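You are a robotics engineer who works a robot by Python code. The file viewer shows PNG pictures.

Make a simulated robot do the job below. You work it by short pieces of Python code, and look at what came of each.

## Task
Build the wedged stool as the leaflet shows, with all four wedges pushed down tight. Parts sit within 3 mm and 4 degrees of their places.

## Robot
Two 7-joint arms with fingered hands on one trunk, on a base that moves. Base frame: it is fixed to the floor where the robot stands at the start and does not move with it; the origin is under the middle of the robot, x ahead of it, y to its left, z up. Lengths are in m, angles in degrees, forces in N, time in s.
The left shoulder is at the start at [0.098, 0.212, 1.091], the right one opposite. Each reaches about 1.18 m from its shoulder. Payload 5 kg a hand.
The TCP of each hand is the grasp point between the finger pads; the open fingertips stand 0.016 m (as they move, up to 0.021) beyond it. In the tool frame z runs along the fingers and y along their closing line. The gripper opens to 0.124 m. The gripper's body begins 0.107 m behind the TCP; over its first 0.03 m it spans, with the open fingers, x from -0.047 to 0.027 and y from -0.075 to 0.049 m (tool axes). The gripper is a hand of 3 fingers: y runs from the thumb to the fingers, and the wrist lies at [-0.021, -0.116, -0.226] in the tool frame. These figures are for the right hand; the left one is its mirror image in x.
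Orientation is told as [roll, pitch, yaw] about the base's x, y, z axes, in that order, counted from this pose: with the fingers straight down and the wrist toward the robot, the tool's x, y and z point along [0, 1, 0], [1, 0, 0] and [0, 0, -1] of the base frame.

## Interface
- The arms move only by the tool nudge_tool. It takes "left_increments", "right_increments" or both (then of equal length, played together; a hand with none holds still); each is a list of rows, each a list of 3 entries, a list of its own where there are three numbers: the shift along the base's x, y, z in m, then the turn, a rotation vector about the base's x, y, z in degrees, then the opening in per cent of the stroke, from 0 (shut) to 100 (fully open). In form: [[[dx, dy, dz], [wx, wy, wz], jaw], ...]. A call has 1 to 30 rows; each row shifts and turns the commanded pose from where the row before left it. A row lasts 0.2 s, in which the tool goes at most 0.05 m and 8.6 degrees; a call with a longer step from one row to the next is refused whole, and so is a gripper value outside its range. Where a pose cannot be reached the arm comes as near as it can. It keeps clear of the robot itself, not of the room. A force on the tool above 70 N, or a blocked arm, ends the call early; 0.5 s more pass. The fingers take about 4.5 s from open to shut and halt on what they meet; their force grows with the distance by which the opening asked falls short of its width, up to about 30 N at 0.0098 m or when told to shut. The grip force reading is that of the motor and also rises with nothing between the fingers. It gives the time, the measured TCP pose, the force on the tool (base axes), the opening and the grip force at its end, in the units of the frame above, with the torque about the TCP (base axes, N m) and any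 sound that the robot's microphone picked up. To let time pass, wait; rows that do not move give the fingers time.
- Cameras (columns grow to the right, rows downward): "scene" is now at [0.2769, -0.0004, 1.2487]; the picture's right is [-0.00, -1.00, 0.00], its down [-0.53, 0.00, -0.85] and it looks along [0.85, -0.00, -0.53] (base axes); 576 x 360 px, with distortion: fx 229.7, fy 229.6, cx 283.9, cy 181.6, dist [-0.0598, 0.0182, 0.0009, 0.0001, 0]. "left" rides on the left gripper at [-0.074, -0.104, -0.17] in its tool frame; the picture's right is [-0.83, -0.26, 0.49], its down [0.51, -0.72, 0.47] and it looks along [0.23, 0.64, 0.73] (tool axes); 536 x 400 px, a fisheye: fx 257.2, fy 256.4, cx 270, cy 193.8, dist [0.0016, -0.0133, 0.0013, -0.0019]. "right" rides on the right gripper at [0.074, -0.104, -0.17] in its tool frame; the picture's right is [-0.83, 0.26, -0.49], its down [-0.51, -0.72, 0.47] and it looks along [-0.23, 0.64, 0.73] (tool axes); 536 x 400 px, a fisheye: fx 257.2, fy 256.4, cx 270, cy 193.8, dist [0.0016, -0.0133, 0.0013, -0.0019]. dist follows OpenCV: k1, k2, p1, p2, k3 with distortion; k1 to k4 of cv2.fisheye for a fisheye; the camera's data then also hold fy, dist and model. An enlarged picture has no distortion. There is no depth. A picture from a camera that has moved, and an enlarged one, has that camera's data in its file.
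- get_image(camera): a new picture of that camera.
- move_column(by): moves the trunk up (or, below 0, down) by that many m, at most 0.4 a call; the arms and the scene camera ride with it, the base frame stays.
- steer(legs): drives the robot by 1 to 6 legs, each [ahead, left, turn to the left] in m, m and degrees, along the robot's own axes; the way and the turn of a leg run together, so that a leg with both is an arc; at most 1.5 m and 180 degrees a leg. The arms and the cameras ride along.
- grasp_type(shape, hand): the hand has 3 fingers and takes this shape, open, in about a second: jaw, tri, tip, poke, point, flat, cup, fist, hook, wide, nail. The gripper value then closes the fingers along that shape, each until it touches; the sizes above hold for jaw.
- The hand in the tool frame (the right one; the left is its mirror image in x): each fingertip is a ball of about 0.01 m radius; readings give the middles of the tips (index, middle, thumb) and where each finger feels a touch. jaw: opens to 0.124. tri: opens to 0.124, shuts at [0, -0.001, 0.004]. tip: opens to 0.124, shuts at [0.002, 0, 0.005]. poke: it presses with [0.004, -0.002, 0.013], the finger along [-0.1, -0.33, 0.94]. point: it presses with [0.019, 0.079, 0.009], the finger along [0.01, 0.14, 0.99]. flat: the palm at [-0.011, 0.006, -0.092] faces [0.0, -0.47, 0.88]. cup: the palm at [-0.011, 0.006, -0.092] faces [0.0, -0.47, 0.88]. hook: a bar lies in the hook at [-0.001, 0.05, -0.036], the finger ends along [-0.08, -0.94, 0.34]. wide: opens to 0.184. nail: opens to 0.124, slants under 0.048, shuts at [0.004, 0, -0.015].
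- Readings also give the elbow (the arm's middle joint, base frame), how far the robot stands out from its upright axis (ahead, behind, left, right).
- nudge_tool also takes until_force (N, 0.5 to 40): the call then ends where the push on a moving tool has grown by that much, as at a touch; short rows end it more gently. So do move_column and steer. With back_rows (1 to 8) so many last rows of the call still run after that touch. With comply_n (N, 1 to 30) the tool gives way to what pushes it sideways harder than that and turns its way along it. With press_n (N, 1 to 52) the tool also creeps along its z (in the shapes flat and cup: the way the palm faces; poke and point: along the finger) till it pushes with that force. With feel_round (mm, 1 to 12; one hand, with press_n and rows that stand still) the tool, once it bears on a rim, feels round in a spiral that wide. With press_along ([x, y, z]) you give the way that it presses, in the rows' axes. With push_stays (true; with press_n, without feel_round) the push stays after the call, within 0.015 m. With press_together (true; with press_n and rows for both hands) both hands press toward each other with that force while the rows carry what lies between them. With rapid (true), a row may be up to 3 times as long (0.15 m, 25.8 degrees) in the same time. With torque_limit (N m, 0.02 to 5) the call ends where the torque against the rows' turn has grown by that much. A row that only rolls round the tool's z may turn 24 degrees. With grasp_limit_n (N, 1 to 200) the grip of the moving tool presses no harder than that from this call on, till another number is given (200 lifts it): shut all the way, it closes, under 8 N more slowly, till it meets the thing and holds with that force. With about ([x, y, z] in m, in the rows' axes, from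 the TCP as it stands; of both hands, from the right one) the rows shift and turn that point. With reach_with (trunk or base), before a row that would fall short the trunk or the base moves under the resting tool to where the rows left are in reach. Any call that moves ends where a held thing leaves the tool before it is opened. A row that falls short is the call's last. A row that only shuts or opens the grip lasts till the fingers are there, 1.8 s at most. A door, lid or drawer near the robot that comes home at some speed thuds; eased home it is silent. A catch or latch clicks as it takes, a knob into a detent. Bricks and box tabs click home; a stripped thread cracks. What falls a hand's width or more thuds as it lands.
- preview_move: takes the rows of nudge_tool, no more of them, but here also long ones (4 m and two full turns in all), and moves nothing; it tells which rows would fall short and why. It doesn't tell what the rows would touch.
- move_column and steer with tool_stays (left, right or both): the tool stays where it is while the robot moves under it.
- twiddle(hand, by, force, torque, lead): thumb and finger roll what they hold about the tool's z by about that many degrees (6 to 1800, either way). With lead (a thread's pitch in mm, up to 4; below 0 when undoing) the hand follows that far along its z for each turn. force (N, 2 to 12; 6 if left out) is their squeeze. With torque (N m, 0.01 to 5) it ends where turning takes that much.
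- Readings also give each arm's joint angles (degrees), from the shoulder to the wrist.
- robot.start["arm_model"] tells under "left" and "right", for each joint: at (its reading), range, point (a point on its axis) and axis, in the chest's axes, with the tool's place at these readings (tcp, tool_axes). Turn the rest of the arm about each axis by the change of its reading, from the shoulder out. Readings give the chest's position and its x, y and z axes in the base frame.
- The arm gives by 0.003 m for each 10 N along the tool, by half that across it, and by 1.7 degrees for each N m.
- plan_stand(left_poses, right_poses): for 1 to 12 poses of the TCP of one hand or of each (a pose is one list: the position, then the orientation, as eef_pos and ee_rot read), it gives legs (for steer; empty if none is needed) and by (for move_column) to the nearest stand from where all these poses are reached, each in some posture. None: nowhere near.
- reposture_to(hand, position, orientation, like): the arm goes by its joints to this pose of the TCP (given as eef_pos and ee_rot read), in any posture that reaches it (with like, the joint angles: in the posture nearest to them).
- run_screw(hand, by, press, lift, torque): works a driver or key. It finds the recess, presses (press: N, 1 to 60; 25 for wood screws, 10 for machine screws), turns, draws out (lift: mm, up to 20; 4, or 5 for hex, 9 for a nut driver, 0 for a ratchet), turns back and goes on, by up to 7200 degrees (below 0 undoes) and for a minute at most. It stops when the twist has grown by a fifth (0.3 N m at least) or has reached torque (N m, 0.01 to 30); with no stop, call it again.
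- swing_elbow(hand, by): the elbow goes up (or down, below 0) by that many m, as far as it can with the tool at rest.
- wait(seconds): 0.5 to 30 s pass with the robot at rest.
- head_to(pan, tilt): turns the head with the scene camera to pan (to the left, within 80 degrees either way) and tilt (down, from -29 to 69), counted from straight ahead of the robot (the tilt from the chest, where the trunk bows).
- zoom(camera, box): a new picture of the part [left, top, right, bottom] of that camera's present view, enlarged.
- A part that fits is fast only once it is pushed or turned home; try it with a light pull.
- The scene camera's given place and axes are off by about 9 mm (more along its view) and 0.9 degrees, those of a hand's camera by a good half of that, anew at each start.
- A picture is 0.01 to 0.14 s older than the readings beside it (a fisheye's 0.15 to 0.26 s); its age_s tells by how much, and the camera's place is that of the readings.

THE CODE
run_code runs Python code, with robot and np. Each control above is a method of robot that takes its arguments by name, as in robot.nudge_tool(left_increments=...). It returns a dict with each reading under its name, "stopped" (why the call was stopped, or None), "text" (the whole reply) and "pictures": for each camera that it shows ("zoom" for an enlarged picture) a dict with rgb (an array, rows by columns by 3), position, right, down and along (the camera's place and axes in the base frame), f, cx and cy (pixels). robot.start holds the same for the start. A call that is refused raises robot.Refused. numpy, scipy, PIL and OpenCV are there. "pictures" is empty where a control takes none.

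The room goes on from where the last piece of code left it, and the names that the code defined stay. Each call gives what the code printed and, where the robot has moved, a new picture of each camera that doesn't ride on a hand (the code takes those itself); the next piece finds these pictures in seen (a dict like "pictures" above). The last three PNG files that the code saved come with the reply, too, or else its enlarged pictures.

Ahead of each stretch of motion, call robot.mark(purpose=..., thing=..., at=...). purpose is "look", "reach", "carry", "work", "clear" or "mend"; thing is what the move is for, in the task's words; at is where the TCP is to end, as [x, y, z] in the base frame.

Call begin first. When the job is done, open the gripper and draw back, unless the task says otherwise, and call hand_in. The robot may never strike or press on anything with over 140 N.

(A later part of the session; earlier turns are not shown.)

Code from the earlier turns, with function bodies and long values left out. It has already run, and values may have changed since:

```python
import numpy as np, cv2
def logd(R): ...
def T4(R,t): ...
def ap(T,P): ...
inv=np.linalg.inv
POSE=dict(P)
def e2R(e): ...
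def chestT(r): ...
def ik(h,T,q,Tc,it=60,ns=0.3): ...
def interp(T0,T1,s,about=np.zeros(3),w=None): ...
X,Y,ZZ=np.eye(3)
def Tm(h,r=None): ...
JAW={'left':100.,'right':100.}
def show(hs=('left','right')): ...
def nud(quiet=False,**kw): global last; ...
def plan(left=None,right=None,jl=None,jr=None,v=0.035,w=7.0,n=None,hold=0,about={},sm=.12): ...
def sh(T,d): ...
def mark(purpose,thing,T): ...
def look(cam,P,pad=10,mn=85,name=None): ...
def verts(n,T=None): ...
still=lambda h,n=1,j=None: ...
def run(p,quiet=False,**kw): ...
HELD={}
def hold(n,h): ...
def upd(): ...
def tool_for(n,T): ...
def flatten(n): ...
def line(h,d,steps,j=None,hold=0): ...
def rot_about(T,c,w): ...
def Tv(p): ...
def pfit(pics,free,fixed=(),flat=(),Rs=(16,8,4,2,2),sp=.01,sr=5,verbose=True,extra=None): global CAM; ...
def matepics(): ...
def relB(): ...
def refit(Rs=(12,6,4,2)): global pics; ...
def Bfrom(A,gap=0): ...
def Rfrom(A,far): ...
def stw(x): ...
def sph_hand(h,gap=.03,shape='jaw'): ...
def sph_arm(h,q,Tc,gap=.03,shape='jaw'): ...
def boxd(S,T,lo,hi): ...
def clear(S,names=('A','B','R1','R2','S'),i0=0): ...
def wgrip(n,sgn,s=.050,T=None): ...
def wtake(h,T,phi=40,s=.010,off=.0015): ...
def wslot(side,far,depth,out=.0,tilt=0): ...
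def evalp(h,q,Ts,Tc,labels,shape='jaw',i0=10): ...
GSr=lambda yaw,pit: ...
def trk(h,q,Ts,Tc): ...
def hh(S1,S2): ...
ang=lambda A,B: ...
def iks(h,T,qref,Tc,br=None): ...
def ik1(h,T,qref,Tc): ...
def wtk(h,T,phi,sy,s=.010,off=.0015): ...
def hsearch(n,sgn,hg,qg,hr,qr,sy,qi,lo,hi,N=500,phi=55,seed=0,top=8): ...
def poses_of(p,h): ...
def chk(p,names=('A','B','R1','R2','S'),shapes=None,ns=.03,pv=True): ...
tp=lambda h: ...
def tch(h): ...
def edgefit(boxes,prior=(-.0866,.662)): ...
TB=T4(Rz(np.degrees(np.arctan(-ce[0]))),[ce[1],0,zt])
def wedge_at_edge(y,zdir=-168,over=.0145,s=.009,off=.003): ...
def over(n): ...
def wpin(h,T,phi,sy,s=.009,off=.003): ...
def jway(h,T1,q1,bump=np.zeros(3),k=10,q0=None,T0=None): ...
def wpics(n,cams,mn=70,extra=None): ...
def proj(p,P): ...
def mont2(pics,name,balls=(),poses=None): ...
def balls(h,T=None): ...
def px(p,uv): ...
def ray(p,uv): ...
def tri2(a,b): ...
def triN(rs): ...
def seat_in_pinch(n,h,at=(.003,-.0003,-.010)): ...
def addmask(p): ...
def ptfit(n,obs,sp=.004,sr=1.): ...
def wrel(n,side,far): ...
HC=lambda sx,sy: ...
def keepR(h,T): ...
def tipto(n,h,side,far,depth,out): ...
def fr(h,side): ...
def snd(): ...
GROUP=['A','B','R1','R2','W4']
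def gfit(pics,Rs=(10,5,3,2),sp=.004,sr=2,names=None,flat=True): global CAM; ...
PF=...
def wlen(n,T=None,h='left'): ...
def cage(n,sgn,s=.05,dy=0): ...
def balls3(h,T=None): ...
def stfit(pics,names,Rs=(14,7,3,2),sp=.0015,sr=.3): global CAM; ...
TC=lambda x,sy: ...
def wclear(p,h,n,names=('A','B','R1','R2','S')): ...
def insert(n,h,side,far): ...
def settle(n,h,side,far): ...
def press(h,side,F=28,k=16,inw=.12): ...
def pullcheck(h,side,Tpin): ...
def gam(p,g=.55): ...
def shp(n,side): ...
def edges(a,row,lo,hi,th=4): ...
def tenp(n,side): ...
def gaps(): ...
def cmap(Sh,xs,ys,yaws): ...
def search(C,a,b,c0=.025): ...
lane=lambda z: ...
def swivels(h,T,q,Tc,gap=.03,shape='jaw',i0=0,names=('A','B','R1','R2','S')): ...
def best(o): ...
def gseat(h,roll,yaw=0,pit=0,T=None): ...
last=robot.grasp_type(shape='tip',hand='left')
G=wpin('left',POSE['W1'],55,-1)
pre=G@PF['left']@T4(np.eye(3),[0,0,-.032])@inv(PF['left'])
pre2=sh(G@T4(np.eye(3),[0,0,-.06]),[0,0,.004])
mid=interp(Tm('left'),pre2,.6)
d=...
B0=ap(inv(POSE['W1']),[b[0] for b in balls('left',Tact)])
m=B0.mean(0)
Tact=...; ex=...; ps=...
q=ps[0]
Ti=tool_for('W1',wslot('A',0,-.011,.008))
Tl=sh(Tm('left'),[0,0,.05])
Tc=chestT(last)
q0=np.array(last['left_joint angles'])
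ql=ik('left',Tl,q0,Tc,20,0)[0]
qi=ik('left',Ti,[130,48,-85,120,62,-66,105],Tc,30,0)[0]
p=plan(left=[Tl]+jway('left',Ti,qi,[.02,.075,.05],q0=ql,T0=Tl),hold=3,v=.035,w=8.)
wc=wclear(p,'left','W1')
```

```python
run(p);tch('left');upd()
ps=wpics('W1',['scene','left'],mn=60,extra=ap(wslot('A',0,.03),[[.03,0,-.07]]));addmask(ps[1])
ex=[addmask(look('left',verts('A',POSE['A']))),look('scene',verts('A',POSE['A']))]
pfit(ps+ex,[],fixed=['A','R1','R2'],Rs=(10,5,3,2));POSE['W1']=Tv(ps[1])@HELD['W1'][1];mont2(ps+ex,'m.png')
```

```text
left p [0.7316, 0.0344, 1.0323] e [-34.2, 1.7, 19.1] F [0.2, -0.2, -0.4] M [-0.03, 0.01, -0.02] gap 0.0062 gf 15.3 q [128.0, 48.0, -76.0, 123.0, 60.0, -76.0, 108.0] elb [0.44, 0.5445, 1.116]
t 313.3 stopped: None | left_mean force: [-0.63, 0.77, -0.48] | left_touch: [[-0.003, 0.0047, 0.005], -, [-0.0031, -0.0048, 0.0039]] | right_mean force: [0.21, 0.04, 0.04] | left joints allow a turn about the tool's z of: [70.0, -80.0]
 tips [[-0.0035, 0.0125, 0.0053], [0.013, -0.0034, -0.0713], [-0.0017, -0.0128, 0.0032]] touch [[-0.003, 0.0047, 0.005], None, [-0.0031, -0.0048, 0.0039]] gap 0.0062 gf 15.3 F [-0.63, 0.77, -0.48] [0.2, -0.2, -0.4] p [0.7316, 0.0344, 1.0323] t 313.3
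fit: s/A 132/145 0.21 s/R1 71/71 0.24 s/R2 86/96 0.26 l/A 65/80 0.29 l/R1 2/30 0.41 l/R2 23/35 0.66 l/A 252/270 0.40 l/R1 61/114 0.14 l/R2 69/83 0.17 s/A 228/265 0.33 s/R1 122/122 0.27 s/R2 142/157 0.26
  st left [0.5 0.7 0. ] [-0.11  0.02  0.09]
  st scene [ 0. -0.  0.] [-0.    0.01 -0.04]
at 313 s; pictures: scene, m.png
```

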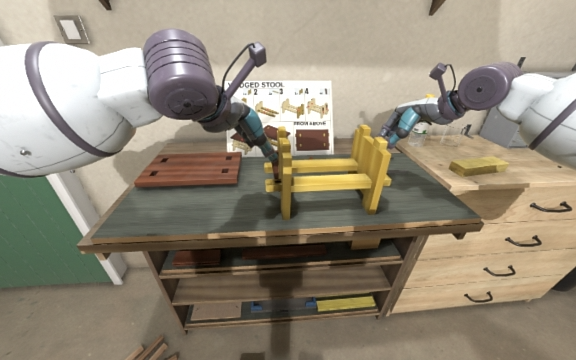

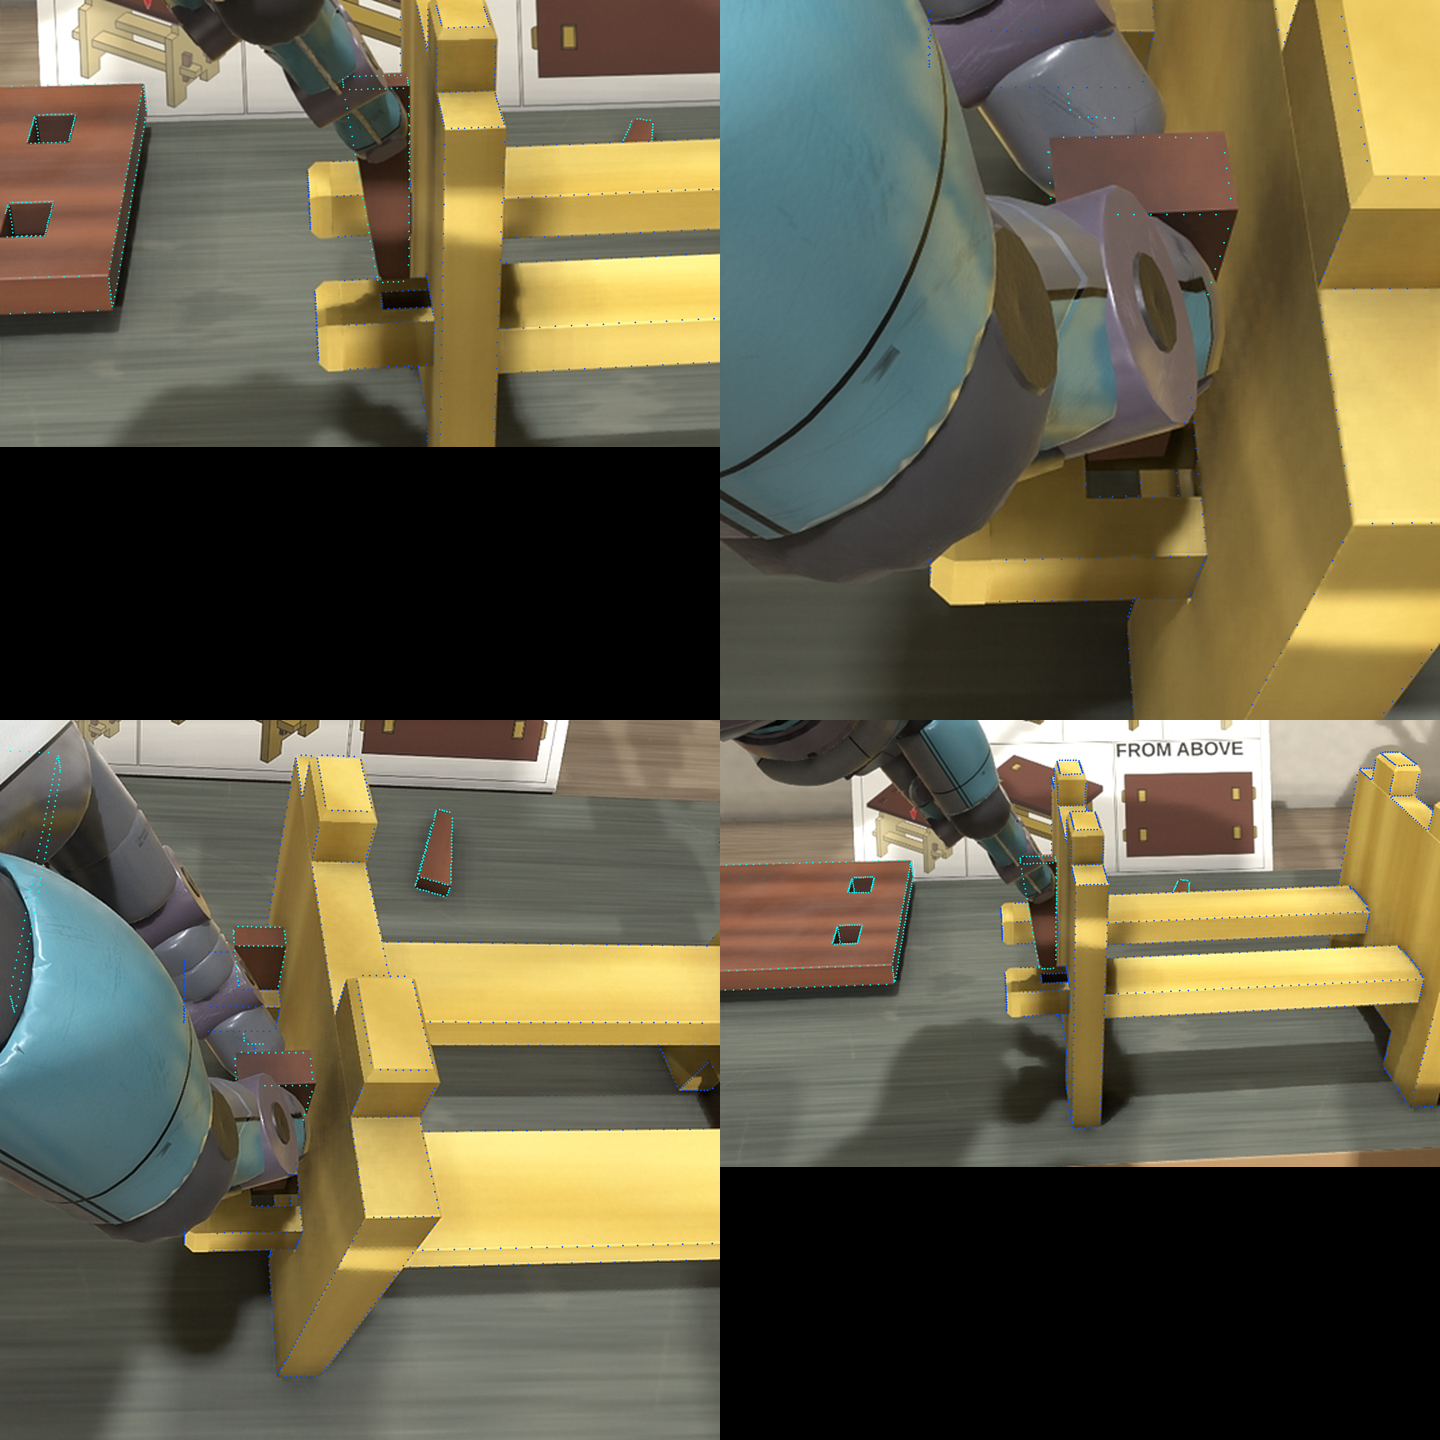

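```python
q=ps[1];ptfit('W1',[(q,HC(1,-1),[330,139]),(q,HC(-1,-1),[505,131]),(q,HC(-1,1),[518,209]),(q,TC(-.0101,1),[444,457]),(q,TC(0,1),[370,461]),(ps[0],TC(-.0101,1),[410,281]),(ps[0],HC(-1,1),[409,87])],sp=.002,sr=1.5)
R=wrel('W1','A',0);hold('W1','left')
def insert(n,h,side,far,last_depth=.034):
    W=[tool_for(n,wslot(side,far,dp,o)) for dp,o in((-.005,.003),(.004,.0028),(last_depth,.0009))]
    mark('carry','wedge',W[-1]);run(plan(**{h:W},v=.005,w=2,hold=2,sm=.06),until_force=2.5,quiet=True);tch(h);upd()
if np.linalg.norm(logd(R[:3,:3]))<4: insert('W1','left','A',0)
Tpin=Tm('left')[:3,3].copy();ZS=[]
def snap(n,side,far): ZS.append(look('scene',ap(wslot(side,far,.044),[[0,0,.01],[0,0,-.075]]),pad=2,mn=60))
snap('W1','A',0)
if not last['stopped']:
    nud(quiet=True,left_increments=line('left',-ZZ-POSE['A'][:3,0]*.06,[.0015]*8,hold=2),until_force=3);print(fr('left','A'),(Tpin-Tm('left')[:3,3])[2]);upd();snap('W1','A',0)
mont2(ZS,'m.png')
```

```text
ptfit [ 0.2 -0.5  0.1] [-0.56  0.51  1.94] [-0.4 -0.6  0.   1.  -0.2 -0.2 -1.1  0.1  0.6 -0.2  1.3 -0.1  1.2 -0.4]
W1 tip (out,across,up) mm [6.5 0.1 9.4] head [ 7.1 -0.9 79.9] rot [0.8 0.5 2. ]
 tips [[-0.0035, 0.0125, 0.0053], [0.013, -0.0034, -0.0713], [-0.0018, -0.0132, 0.0028]] touch [[-0.0036, 0.0049, 0.0045], None, [-0.0033, -0.0051, 0.004]] gap 0.0068 gf 15.4 F [-0.42, -0.16, -0.1] [-0.7, -0.3, -0.4] p [0.733, 0.029, 0.9898] t 316.4
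left p [0.7323, 0.0285, 0.979] e [-34.2, 0.9, 17.1] F [0.1, -0.1, 1.2] M [0.03, -0.02, -0.03] gap 0.0069 gf 14.7 q [123.0, 49.0, -78.0, 124.0, 54.0, -72.0, 108.0] elb [0.4437, 0.5481, 1.0848]
t 318.8 stopped: stopped in row 10 (left hand): the force on the tool changed by as much as was asked; the commanded pose now lies on the row's line, as far along as the tool got | left_mean force: [0.64, 0.23, 2.86] | left_touch: [[-0.0028, 0.005, 0.0035], -, [-0.0033, -0.005, 0.0046]] | right_mean force: [0.22, 0.03, -0.73] | left joints allow a turn about the tool's z of: [60.0, -80.0] | stopped in row 10 (left hand): the force on the tool changed by as much as was asked; the commanded pose now lies on the row's line, as far along as the tool got
(array([ 0.2, -0.7,  2.9]), array([ 28.5,  46.3, 108.6])) 0.010800000000000032
at 319 s; pictures: scene, m.png
```

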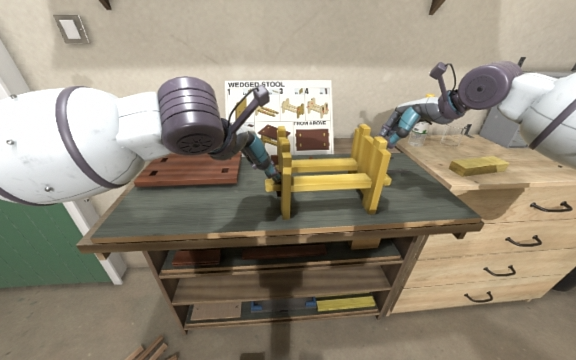

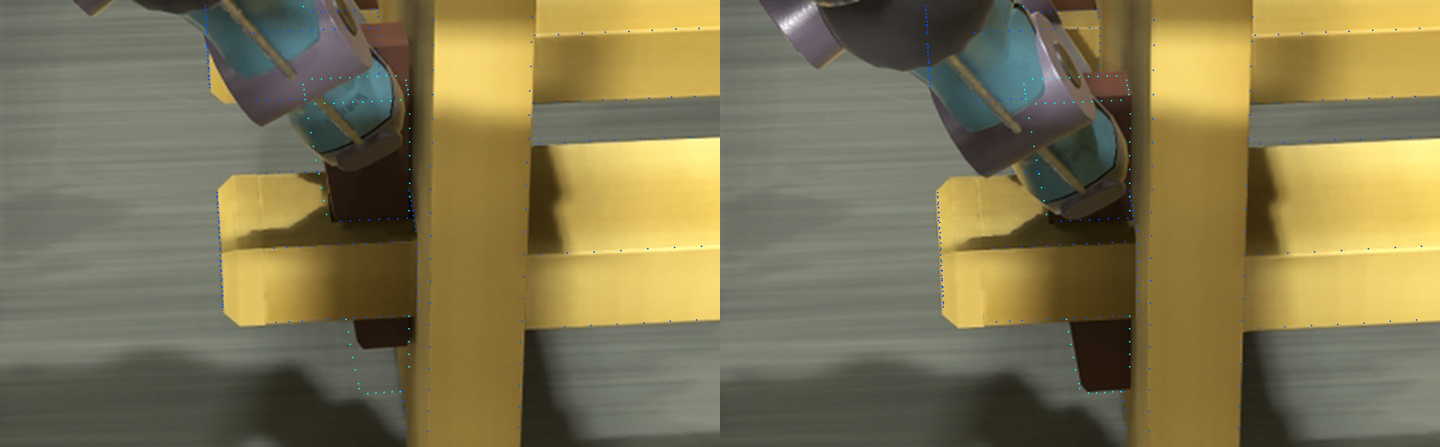

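```python
Tsn=Tm('left')[:3,3].copy()
def onhead(n,h,side,far,up):
    o=POSE[side][:3,0];fw=POSE[side][:3,1]*np.sign(POSE[side][0,1]);mark('work','wedge',sh(Tm(h),[0,0,up]));HELD.pop(n)
    nud(quiet=True,**{h+'_increments':still(h,1,12)+line(h,ZZ*up+fw*.0015,[up/3]*3,12)+still(h,1,0)});POSE[n]=wslot(side,far,.045)
onhead('W1','left','A',0,.0185);snap('W1','A',0);o=POSE['A'][:3,0];mark('work','wedge',sh(Tm('left'),[0,0,-.009]))
for st_ in([.004]*3,[.0035]*2,[.004]*3):
    nud(quiet=True,left_increments=line('left',-ZZ-o*.12,st_,hold=2));print(fr('left','A'),snd());snap('W1','A',0)
    if np.abs(fr('left','A')[0][:2]).max()>7: break
mont2(ZS[2:],'m.png')
```

```text
(array([1.2, 0.9, 9. ]), array([ 28.7,  44.6, 119.8])) []
(array([ 0.8, -0.3, 21.5]), array([ 28.7,  44.6, 119.3])) []
(array([ 2.5, -2.5, 40.3]), array([ 28.3,  44.5, 119.8])) []
at 325 s; pictures: scene, m.png
```

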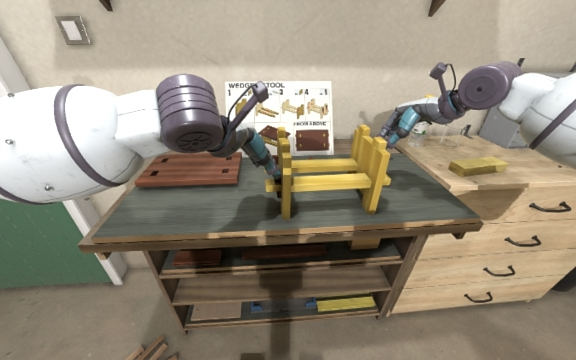

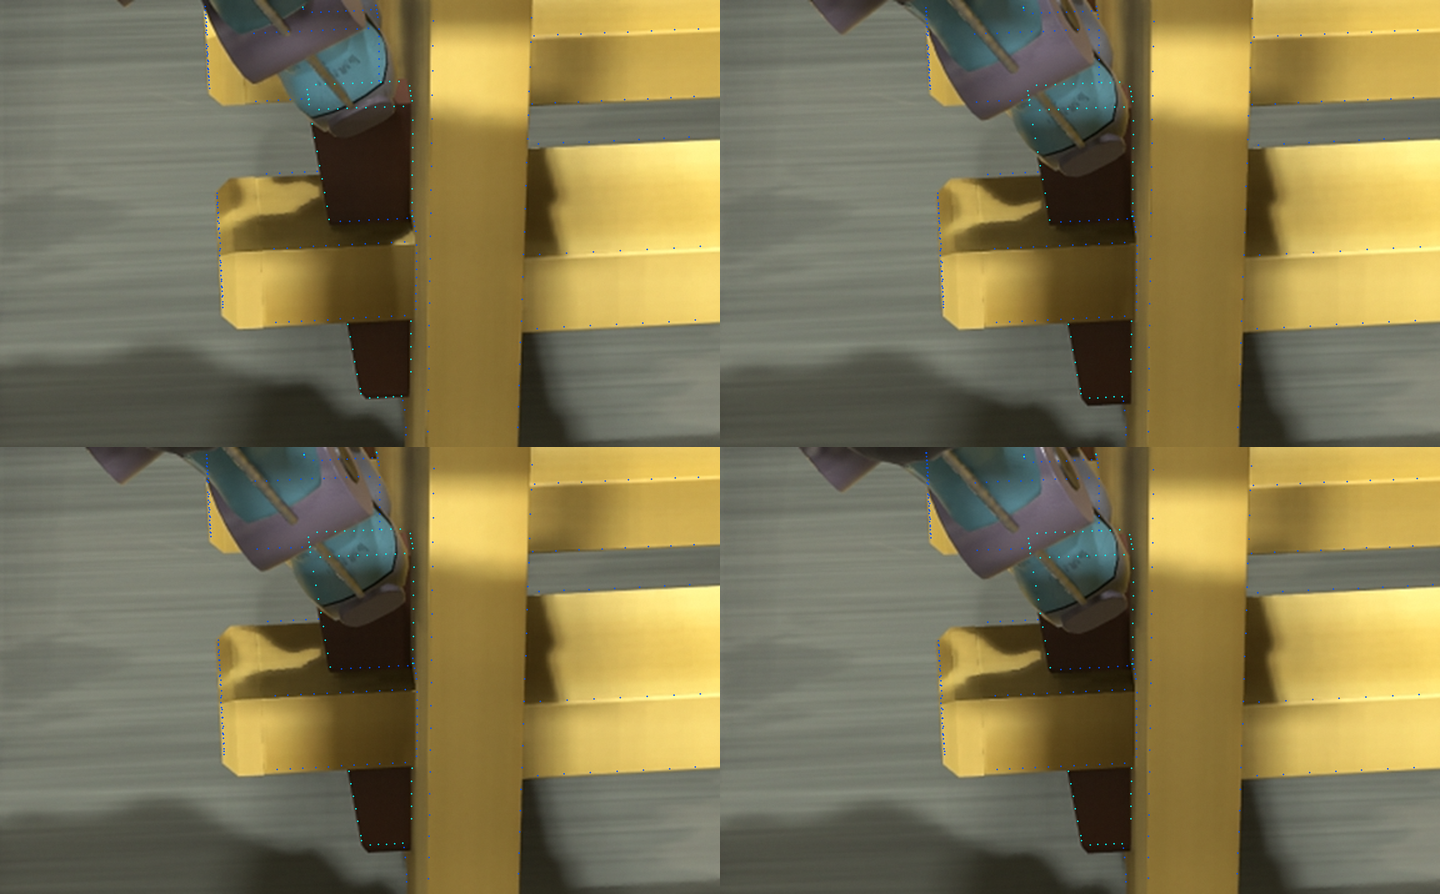

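```python
def pullcheck(h,side,Tpin,n=None,far=0,pull=.003,ease=True,leave=True):
    o=POSE[side][:3,0]
    if ease:
        F=last[h+'_mean force'][2] if h+'_mean force' in last else last[h+'_contact_force'][2];up=F/1500+.002
        nud(quiet=True,**{h+'_increments':line(h,ZZ+o*.10,[up*.25,up*.45,up*.3])+still(h,1,13)});print(fr(h,side))
    d=Tpin-Tm(h)[:3,3];L=np.linalg.norm(d);assert L<.03;mark('work','wedge',Tpin)
    nud(quiet=True,grasp_limit_n=10,**{h+'_increments':line(h,d,[L/3]*3,13)+still(h,3,0)});print(fr(h,side));tch(h)
    nud(quiet=True,**{h+'_increments':line(h,ZZ,[pull/2]*2,hold=3)});print('pull',fr(h,side));tch(h)
    if n: snap(n,side,far)
    mark('clear','wedge',sh(Tm(h),o*.03+[0,0,.03]))
    nud(quiet=True,**{h+'_increments':line(h,-ZZ,[pull*.8])+still(h,1,14)+(line(h,o+ZZ,[.008,.017,.017],14,hold=3) if leave else [])})
pullcheck('left','A',Tsn,'W1',0);snap('W1','A',0);GROUP.append('W1');POSE['W1']=wslot('A',0,.046)
ps=wpics('W1',['left'])+wpics('W2',['left']);mont2(ZS[-2:]+ps,'m.png')
```

```text
(array([-0.3,  0. ,  0.2]), array([ 28. ,  43.8, 125.5]))
(array([ 0. , -1. ,  0.3]), array([ 27.9,  46.1, 108.6]))
 tips [[-0.0026, 0.0133, 0.0055], [0.0135, -0.0052, -0.0673], [-0.0002, -0.0122, 0.0028]] touch [[-0.0024, 0.0061, 0.0049], None, [-0.0013, -0.004, 0.0037]] gap 0.0046 gf 9.6 F [0.99, 0.11, 0.28] [1.1, 0.2, -0.9] p [0.7326, 0.0279, 0.979] t 329.4
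pull (array([-0.2, -0.4, -2.4]), array([ 28.4,  45.9, 110.7]))
 tips [[-0.0027, 0.0123, 0.0055], [0.0132, -0.0019, -0.0709], [-0.0002, -0.0122, 0.0028]] touch [[-0.0019, 0.0057, 0.0055], None, [-0.0007, -0.0039, 0.0038]] gap 0.0046 gf 10.2 F [0.38, -0.17, -2.44] [-0.6, -0.6, -2.6] p [0.7328, 0.0284, 0.9811] t 330.5
at 333 s; pictures: scene, m.png
```

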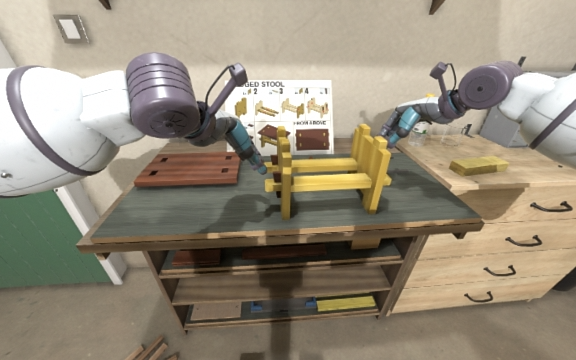

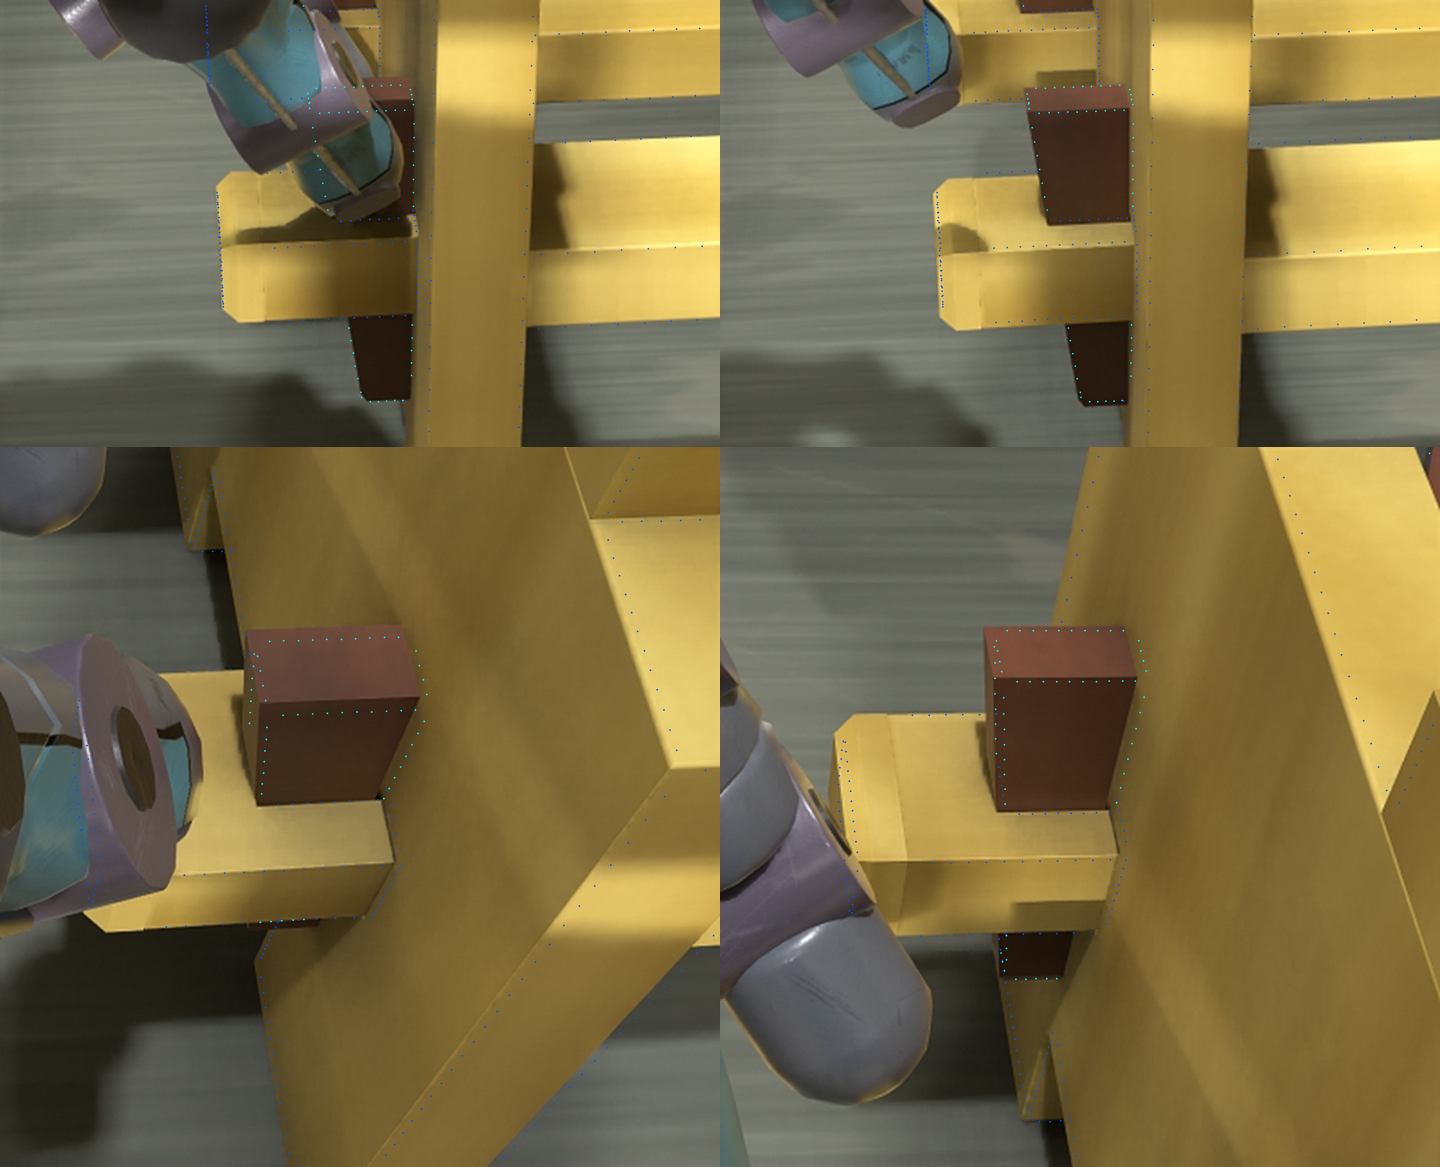

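```python
zs=[look('scene',verts(n,POSE[n])) for n in 'AB'];gfit(zs+[addmask(look('left',verts('A',POSE['A']))),addmask(look('right',verts('B',POSE['B'])))])
print([l for l in last['text'].split('\n') if 'robot x' in l or 'chest' in l or 'stands' in l])
mark('reach','wedge',cage('W3',1,.048,8))
last=robot.steer(legs=[[.08,.05,0]],tool_stays='right');show();print([l for l in last['text'].split('\n') if 'robot x' in l or 'chest' in l or 'stands' in l])
zs=[look('scene',verts(n,POSE[n])) for n in 'ABS'];mont2(zs+[look('left',verts('A',POSE['A']))],'m.png')
```

```text
fit: s/A 222/250 0.35 s/B 151/169 0.26 s/R1 111/137 0.30 s/R2 138/146 0.15 s/A 146/163 0.34 s/B 247/271 0.35 s/R1 86/86 0.37 s/R2 112/113 0.14 l/A 274/296 0.32 l/B 54/64 0.43 l/R1 102/121 0.14 l/R2 71/86 0.48 r/A 50/62 0.10 r/B 229/287 0.37 r/R1 86/114 0.14 r/R2 65/103 1.39
frame moved [-0.7  1.  -0. ] [0.   0.   0.19]
['robot x, y, heading: [0.0039, -0.0027, -0.1]', 'stands out: [0.906, 0.296, 0.651, 0.701]', 'chest position: [0.0818, -0.0004, 1.1036]', 'chest axes: [[0.81, 0.0, -0.5864], [0.0, 1.0, 0.0001], [0.5864, -0.0001, 0.81]]']
left p [0.8084, 0.1061, 1.0085] e [-34.2, 0.9, 17.0] F [0.3, 0.7, 0.7] M [-0.02, -0.01, 0.0] gap 0.0165 gf 0.2 q [125.0, 52.0, -76.0, 125.0, 58.0, -72.0, 105.0] elb [0.4964, 0.6156, 1.095]
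right p [0.8542, -0.2647, 1.0049] e [33.3, 1.2, -5.9] F [-0.4, -1.0, 0.5] M [0.0, 0.05, -0.01] gap 0.0172 gf 0.0 q [123.0, 73.0, -75.0, 107.0, 89.0, -55.0, 53.0] elb [0.3518, -0.6102, 1.094]
t 335.6 stopped: None | 
['robot x, y, heading: [0.0835, 0.0443, 0.0]', 'stands out: [0.826, 0.296, 0.65, 0.742]', 'chest position: [0.1599, 0.0475, 1.1044]', 'chest axes: [[0.8104, -0.0005, -0.5859], [0.001, 1.0, 0.0004], [0.5859, -0.0009, 0.8104]]']
at 336 s; pictures: scene, m.png
```

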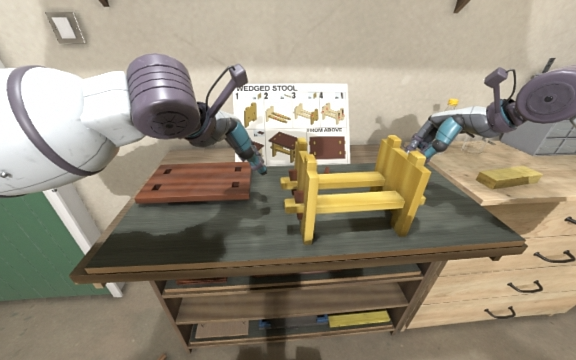

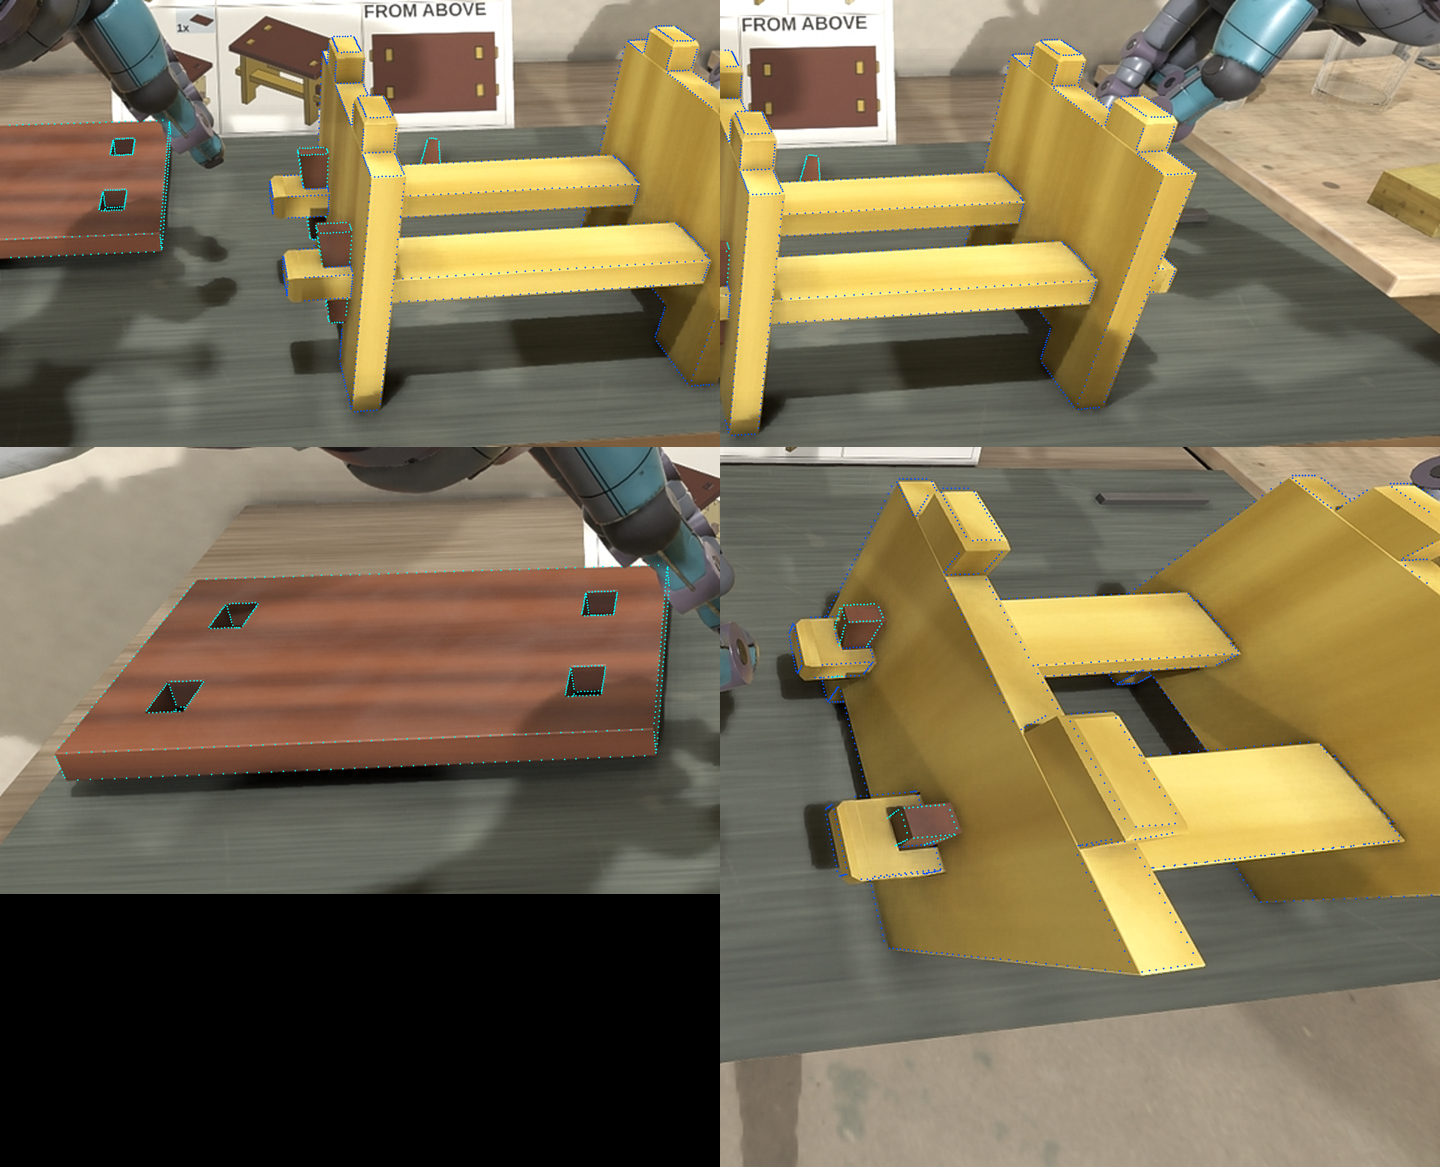

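```python
G=cage('W3',1,.047,8);pre=sh(G,[0,0,.022]);mark('reach','wedge',G)
last=robot.grasp_type(shape='jaw',hand='left');JAW['left']=100
mid=interp(Tm('left'),pre,.55);mid[:3,3]=[.935,.075,1.0];m2=interp(Tm('left'),pre,.9);m2[:3,3]=[1.0,-.04,.955]
wp=[mid,m2,pre];p=plan(left=wp,jl=27,hold=3,v=.03);NM=('A','B','R1','R2','S','W2','W1');t=chk(p,names=NM)
```

```text
left clear (0.043, 'R1', 10, 5) err 0.000 margin 20 q [123.   3. -74.  39. 108. -76. -57.] gap 0.033
hands (0.159, 4, 0, 18) rows 22
22 rows; preview: every row is in reach
left fingertips at the last pose, as now bent (base frame): [[1.01, -0.163, 0.905], [1.034, -0.164, 0.904], [1.016, -0.021, 0.904]]
at 337 s; pictures: scene
```

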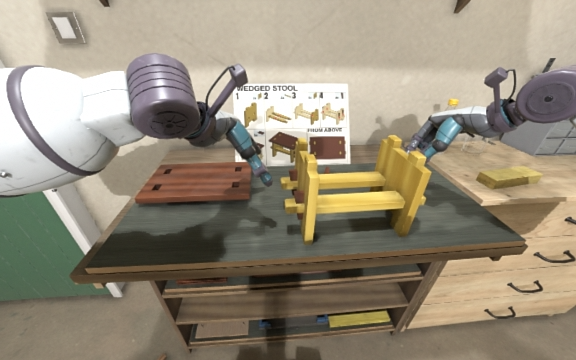

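```python
run(p);tch('left');Tc=chestT(last);print(clear(sph_arm('left',ik('left',G,last['left_joint angles'],Tc,20,0)[0],Tc),NM))
ps=wpics('W3',['scene','left'],mn=70,extra=tp('left'));addmask(ps[1]);Tact=stfit(ps[1:],['W3']);mont2(ps,'m.png',balls3('left',Tact));print(ap(inv(POSE['W3']),[b[0] for b in balls3('left',Tact)]).round(4))
```

```text
left p [1.0165, -0.0938, 0.9077] e [0.1, -1.0, -89.3] F [0.4, 0.7, -0.2] M [0.0, 0.0, 0.0] gap 0.0335 gf 0.0 q [123.0, 3.0, -73.0, 39.0, 106.0, -76.0, -56.0] elb [0.6552, 0.2466, 1.074]
t 341.4 stopped: None | left_mean force: [-0.01, 0.3, 0.17] | right_mean force: [0.1, 0.35, -0.12] | left joints allow a turn about the tool's z of: [10.0, -170.0]
 tips [[-0.0078, 0.0258, 0.0055], [0.0154, 0.0258, 0.0046], [-0.0001, -0.027, 0.003]] touch None gap 0.0335 gf 0.0 F [-0.01, 0.3, 0.17] [0.4, 0.7, -0.2] p [1.0165, -0.0938, 0.9077] t 341.4
(0.046, 'A', 21)
fit: l/W3 46/53 0.09
tool by vision - reading [ 0.4  0.8 -0.7] [ 0.07 -0.14 -0.11]
[[ 0.0243  0.0268 -0.0466]
 [ 0.0178  0.0278 -0.0689]
 [-0.0286  0.0284 -0.0393]]
at 341 s; pictures: scene, m.png
```

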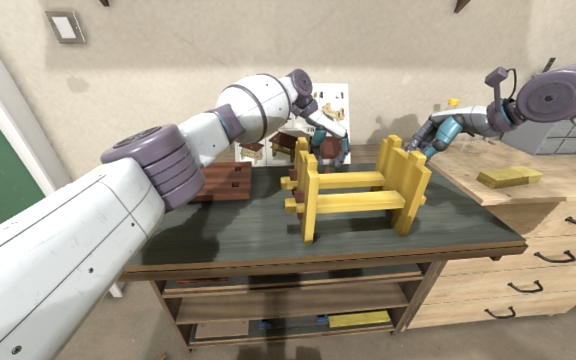

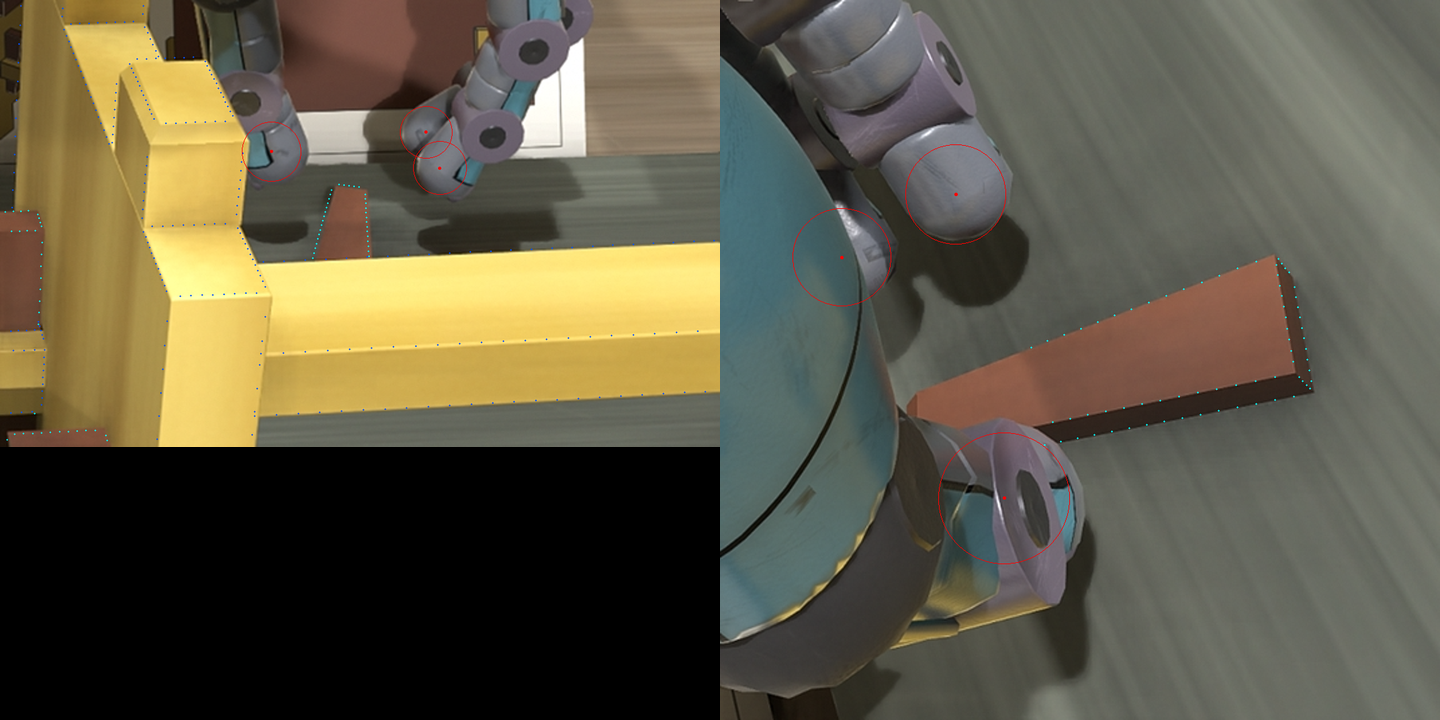

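```python
run(plan(left=sh(G,[-.001,0,.0018]),n=3,hold=1),quiet=True)
nud(quiet=True,left_increments=still('left',2,0),grasp_limit_n=4,press_n=2);tch('left')
POSE['W3']=rot_about(POSE['W3'],G[:3,3],[0,0,4])
ps=wpics('W3',['scene','left'],mn=70,extra=tp('left'));addmask(ps[1]);pfit(ps,['W3'],flat=['W3'],Rs=(24,12,6,3,2),sp=.004,sr=5);mont2(ps,'m.png');hold('W3','left')
WE=wedge_at_edge(.112,187,over=.015);Te=tool_for('W3',sh(WE,[.008,0,0]));zc=Tm('left')[2,3]
lane=[T4(e2R([0,-1,a]),[x,y,zc]) for x,y,a in((1.003,-.025,-80),(.955,.035,-64),(.895,.083,-34),(.835,.106,-23),(.77,.118,-24),(.725,.125,-40))]
p=plan(left=lane+[Te],v=.016,w=6,hold=3);t=chk(p,names=NM)
print(min(clear(np.c_[np.tile(ap(T@HELD['W3'][1],[[0,0,-.008],[-.005,0,-.066]]),(8,1))+[0,0,0],np.tile([.013,.007],8)]+np.r_[np.zeros((12,4)),[[0,0,1,0]]*4],NM) for T,j in poses_of(p,'left')))
```

```text
tips [[-0.0093, 0.0091, 0.0048], [0.0164, 0.0116, 0.0058], [-0.0005, -0.0186, 0.0027]] touch [[-0.0078, 0.0015, 0.0091], [0.0166, 0.0038, 0.0092], [-0.0008, -0.0109, 0.0086]] gap 0.008 gf 3.6 F [0.1, 0.41, 2.46] [0.9, 0.9, 2.4] p [1.016, -0.0919, 0.8883] t 344.6
fit: s/W3 14/40 0.84 l/W3 42/49 0.11
W3 moved mm [0.1 3.4 0. ] deg [-0.    0.    0.03] sd [0.3 0.2 4. ] [5.   5.   0.15]
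  st left [ 0.  -0.2  0.1] [ 0.02 -0.   -0.  ]
  st scene [-0.1 -0.   0. ] [ 0.01 -0.02 -0.  ]
left clear (0.014, 'S', 5, 19) err 0.000 margin 17 q [123.  56. -84. 125.  92. -56.  -3.] gap 0.000
hands (0.164, 4, 0, 0) rows 36
36 rows; preview: every row is in reach
left fingertips at the last pose, as now bent (base frame): [[0.676, 0.106, 0.883], [0.701, 0.111, 0.883], [0.676, 0.134, 0.884]]
(0.014, 'S', 1)
at 347 s; pictures: scene, m.png
```

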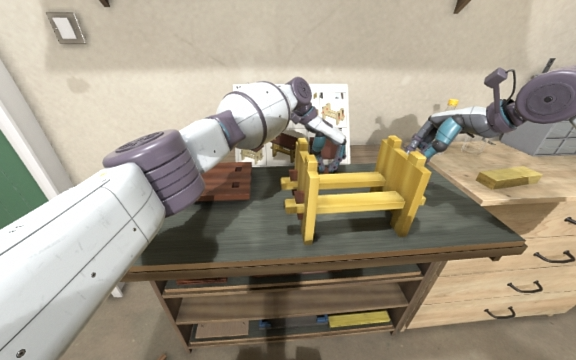

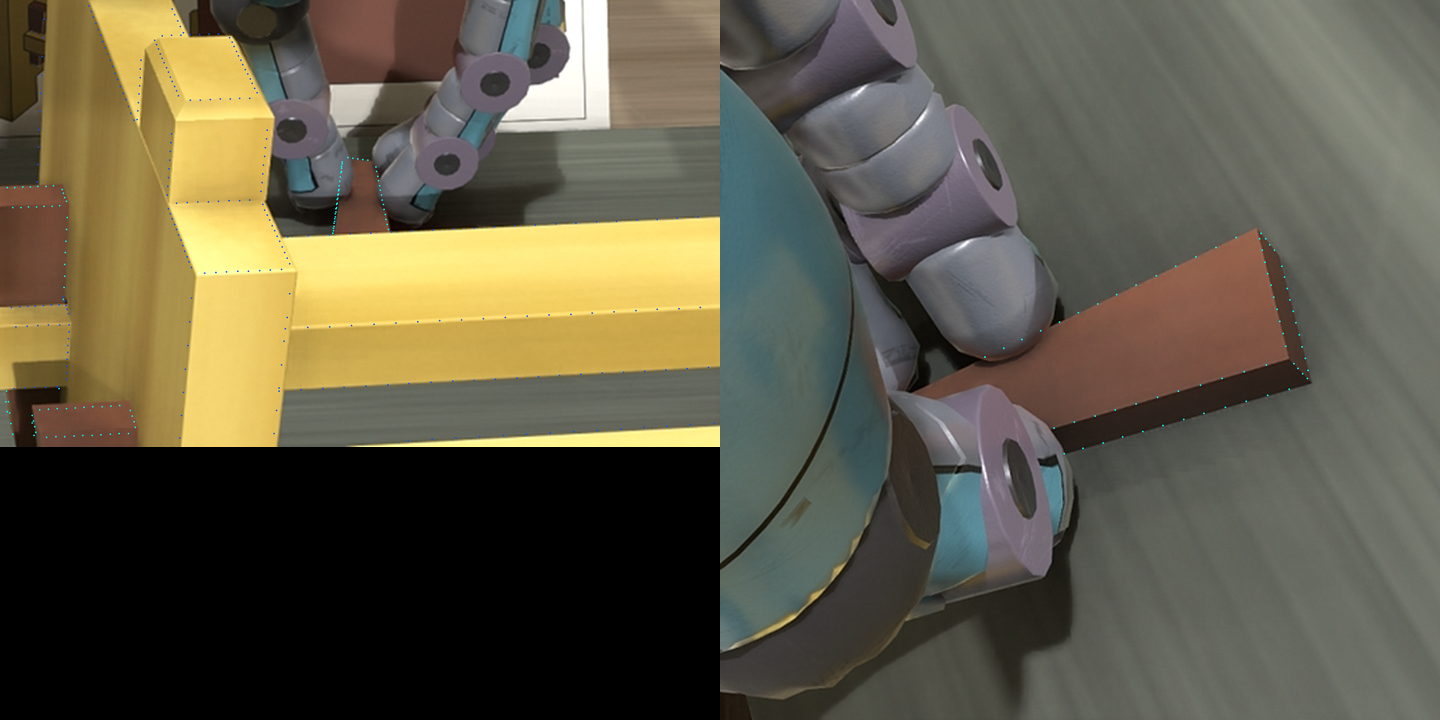

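```python
mark('carry','wedge',tool_for('W3',WE));rw=p['left_increments']
nud(quiet=True,left_increments=rw[:12],press_n=3.5);tch('left')
if not last['stopped'] and last.get('left_touch') and all(last['left_touch']): nud(left_increments=rw[12:],press_n=3.5);tch('left')
upd();flatten('W3');ps=wpics('W3',['scene','left'],mn=70,extra=tp('left'));addmask(ps[1]);pfit(ps,['W3'],flat=['W3'],Rs=(24,12,6,3,2),sp=.004,sr=6);print(over('W3'),np.degrees(np.arctan2(*POSE['W3'][1::-1,2])));mont2(ps,'m.png')
```

```text
tips [[-0.0093, 0.0091, 0.0048], [0.0164, 0.0116, 0.0058], [-0.0005, -0.0175, 0.0031]] touch [[-0.0081, 0.0027, 0.0089], [0.0169, 0.004, 0.0094], [-0.0016, -0.0106, 0.0091]] gap 0.0074 gf 4.1 F None [0.5, -0.3, 4.5] p [0.9347, 0.05, 0.889] t 349.9
left p [0.682, 0.118, 0.8908] e [0.1, -1.1, -71.1] F [0.4, -0.4, 3.1] M [-0.01, 0.02, 0.0] gap 0.007 gf 3.5 q [114.0, 55.0, -74.0, 125.0, 90.0, -61.0, -2.0] elb [0.4722, 0.6336, 1.0416]
t 355.1 stopped: None | left_mean force: [0.47, 0.02, 3.83] | left_touch: [[-0.0089, 0.0027, 0.0102], -, [-0.0016, -0.0098, 0.0102]] | right_mean force: [0.01, 0.18, -0.18] | left joints allow a turn about the tool's z of: [180.0, -150.0]
 tips [[-0.0093, 0.0091, 0.0048], [0.0156, 0.0109, 0.0027], [-0.0005, -0.0165, 0.0033]] touch [[-0.0089, 0.0027, 0.0102], None, [-0.0016, -0.0098, 0.0102]] gap 0.007 gf 3.5 F [0.47, 0.02, 3.83] [0.4, -0.4, 3.1] p [0.682, 0.118, 0.8908] t 355.1
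fit: s/W3 42/55 0.22 l/W3 45/49 0.21
W3 moved mm [-0.6 -0.6 -0. ] deg [0.   0.   1.94] sd [0.2 0.2 4. ] [6.   6.   0.11]
  st left [ 0.4 -0.3  0.1] [ 0.03  0.03 -0.  ]
  st scene [-0.1 -0.1  0. ] [ 0.03 -0.01  0.01]
pinch point -0.0075, CG 0.0143 -170.8188734941523
at 355 s; pictures: scene, m.png
```

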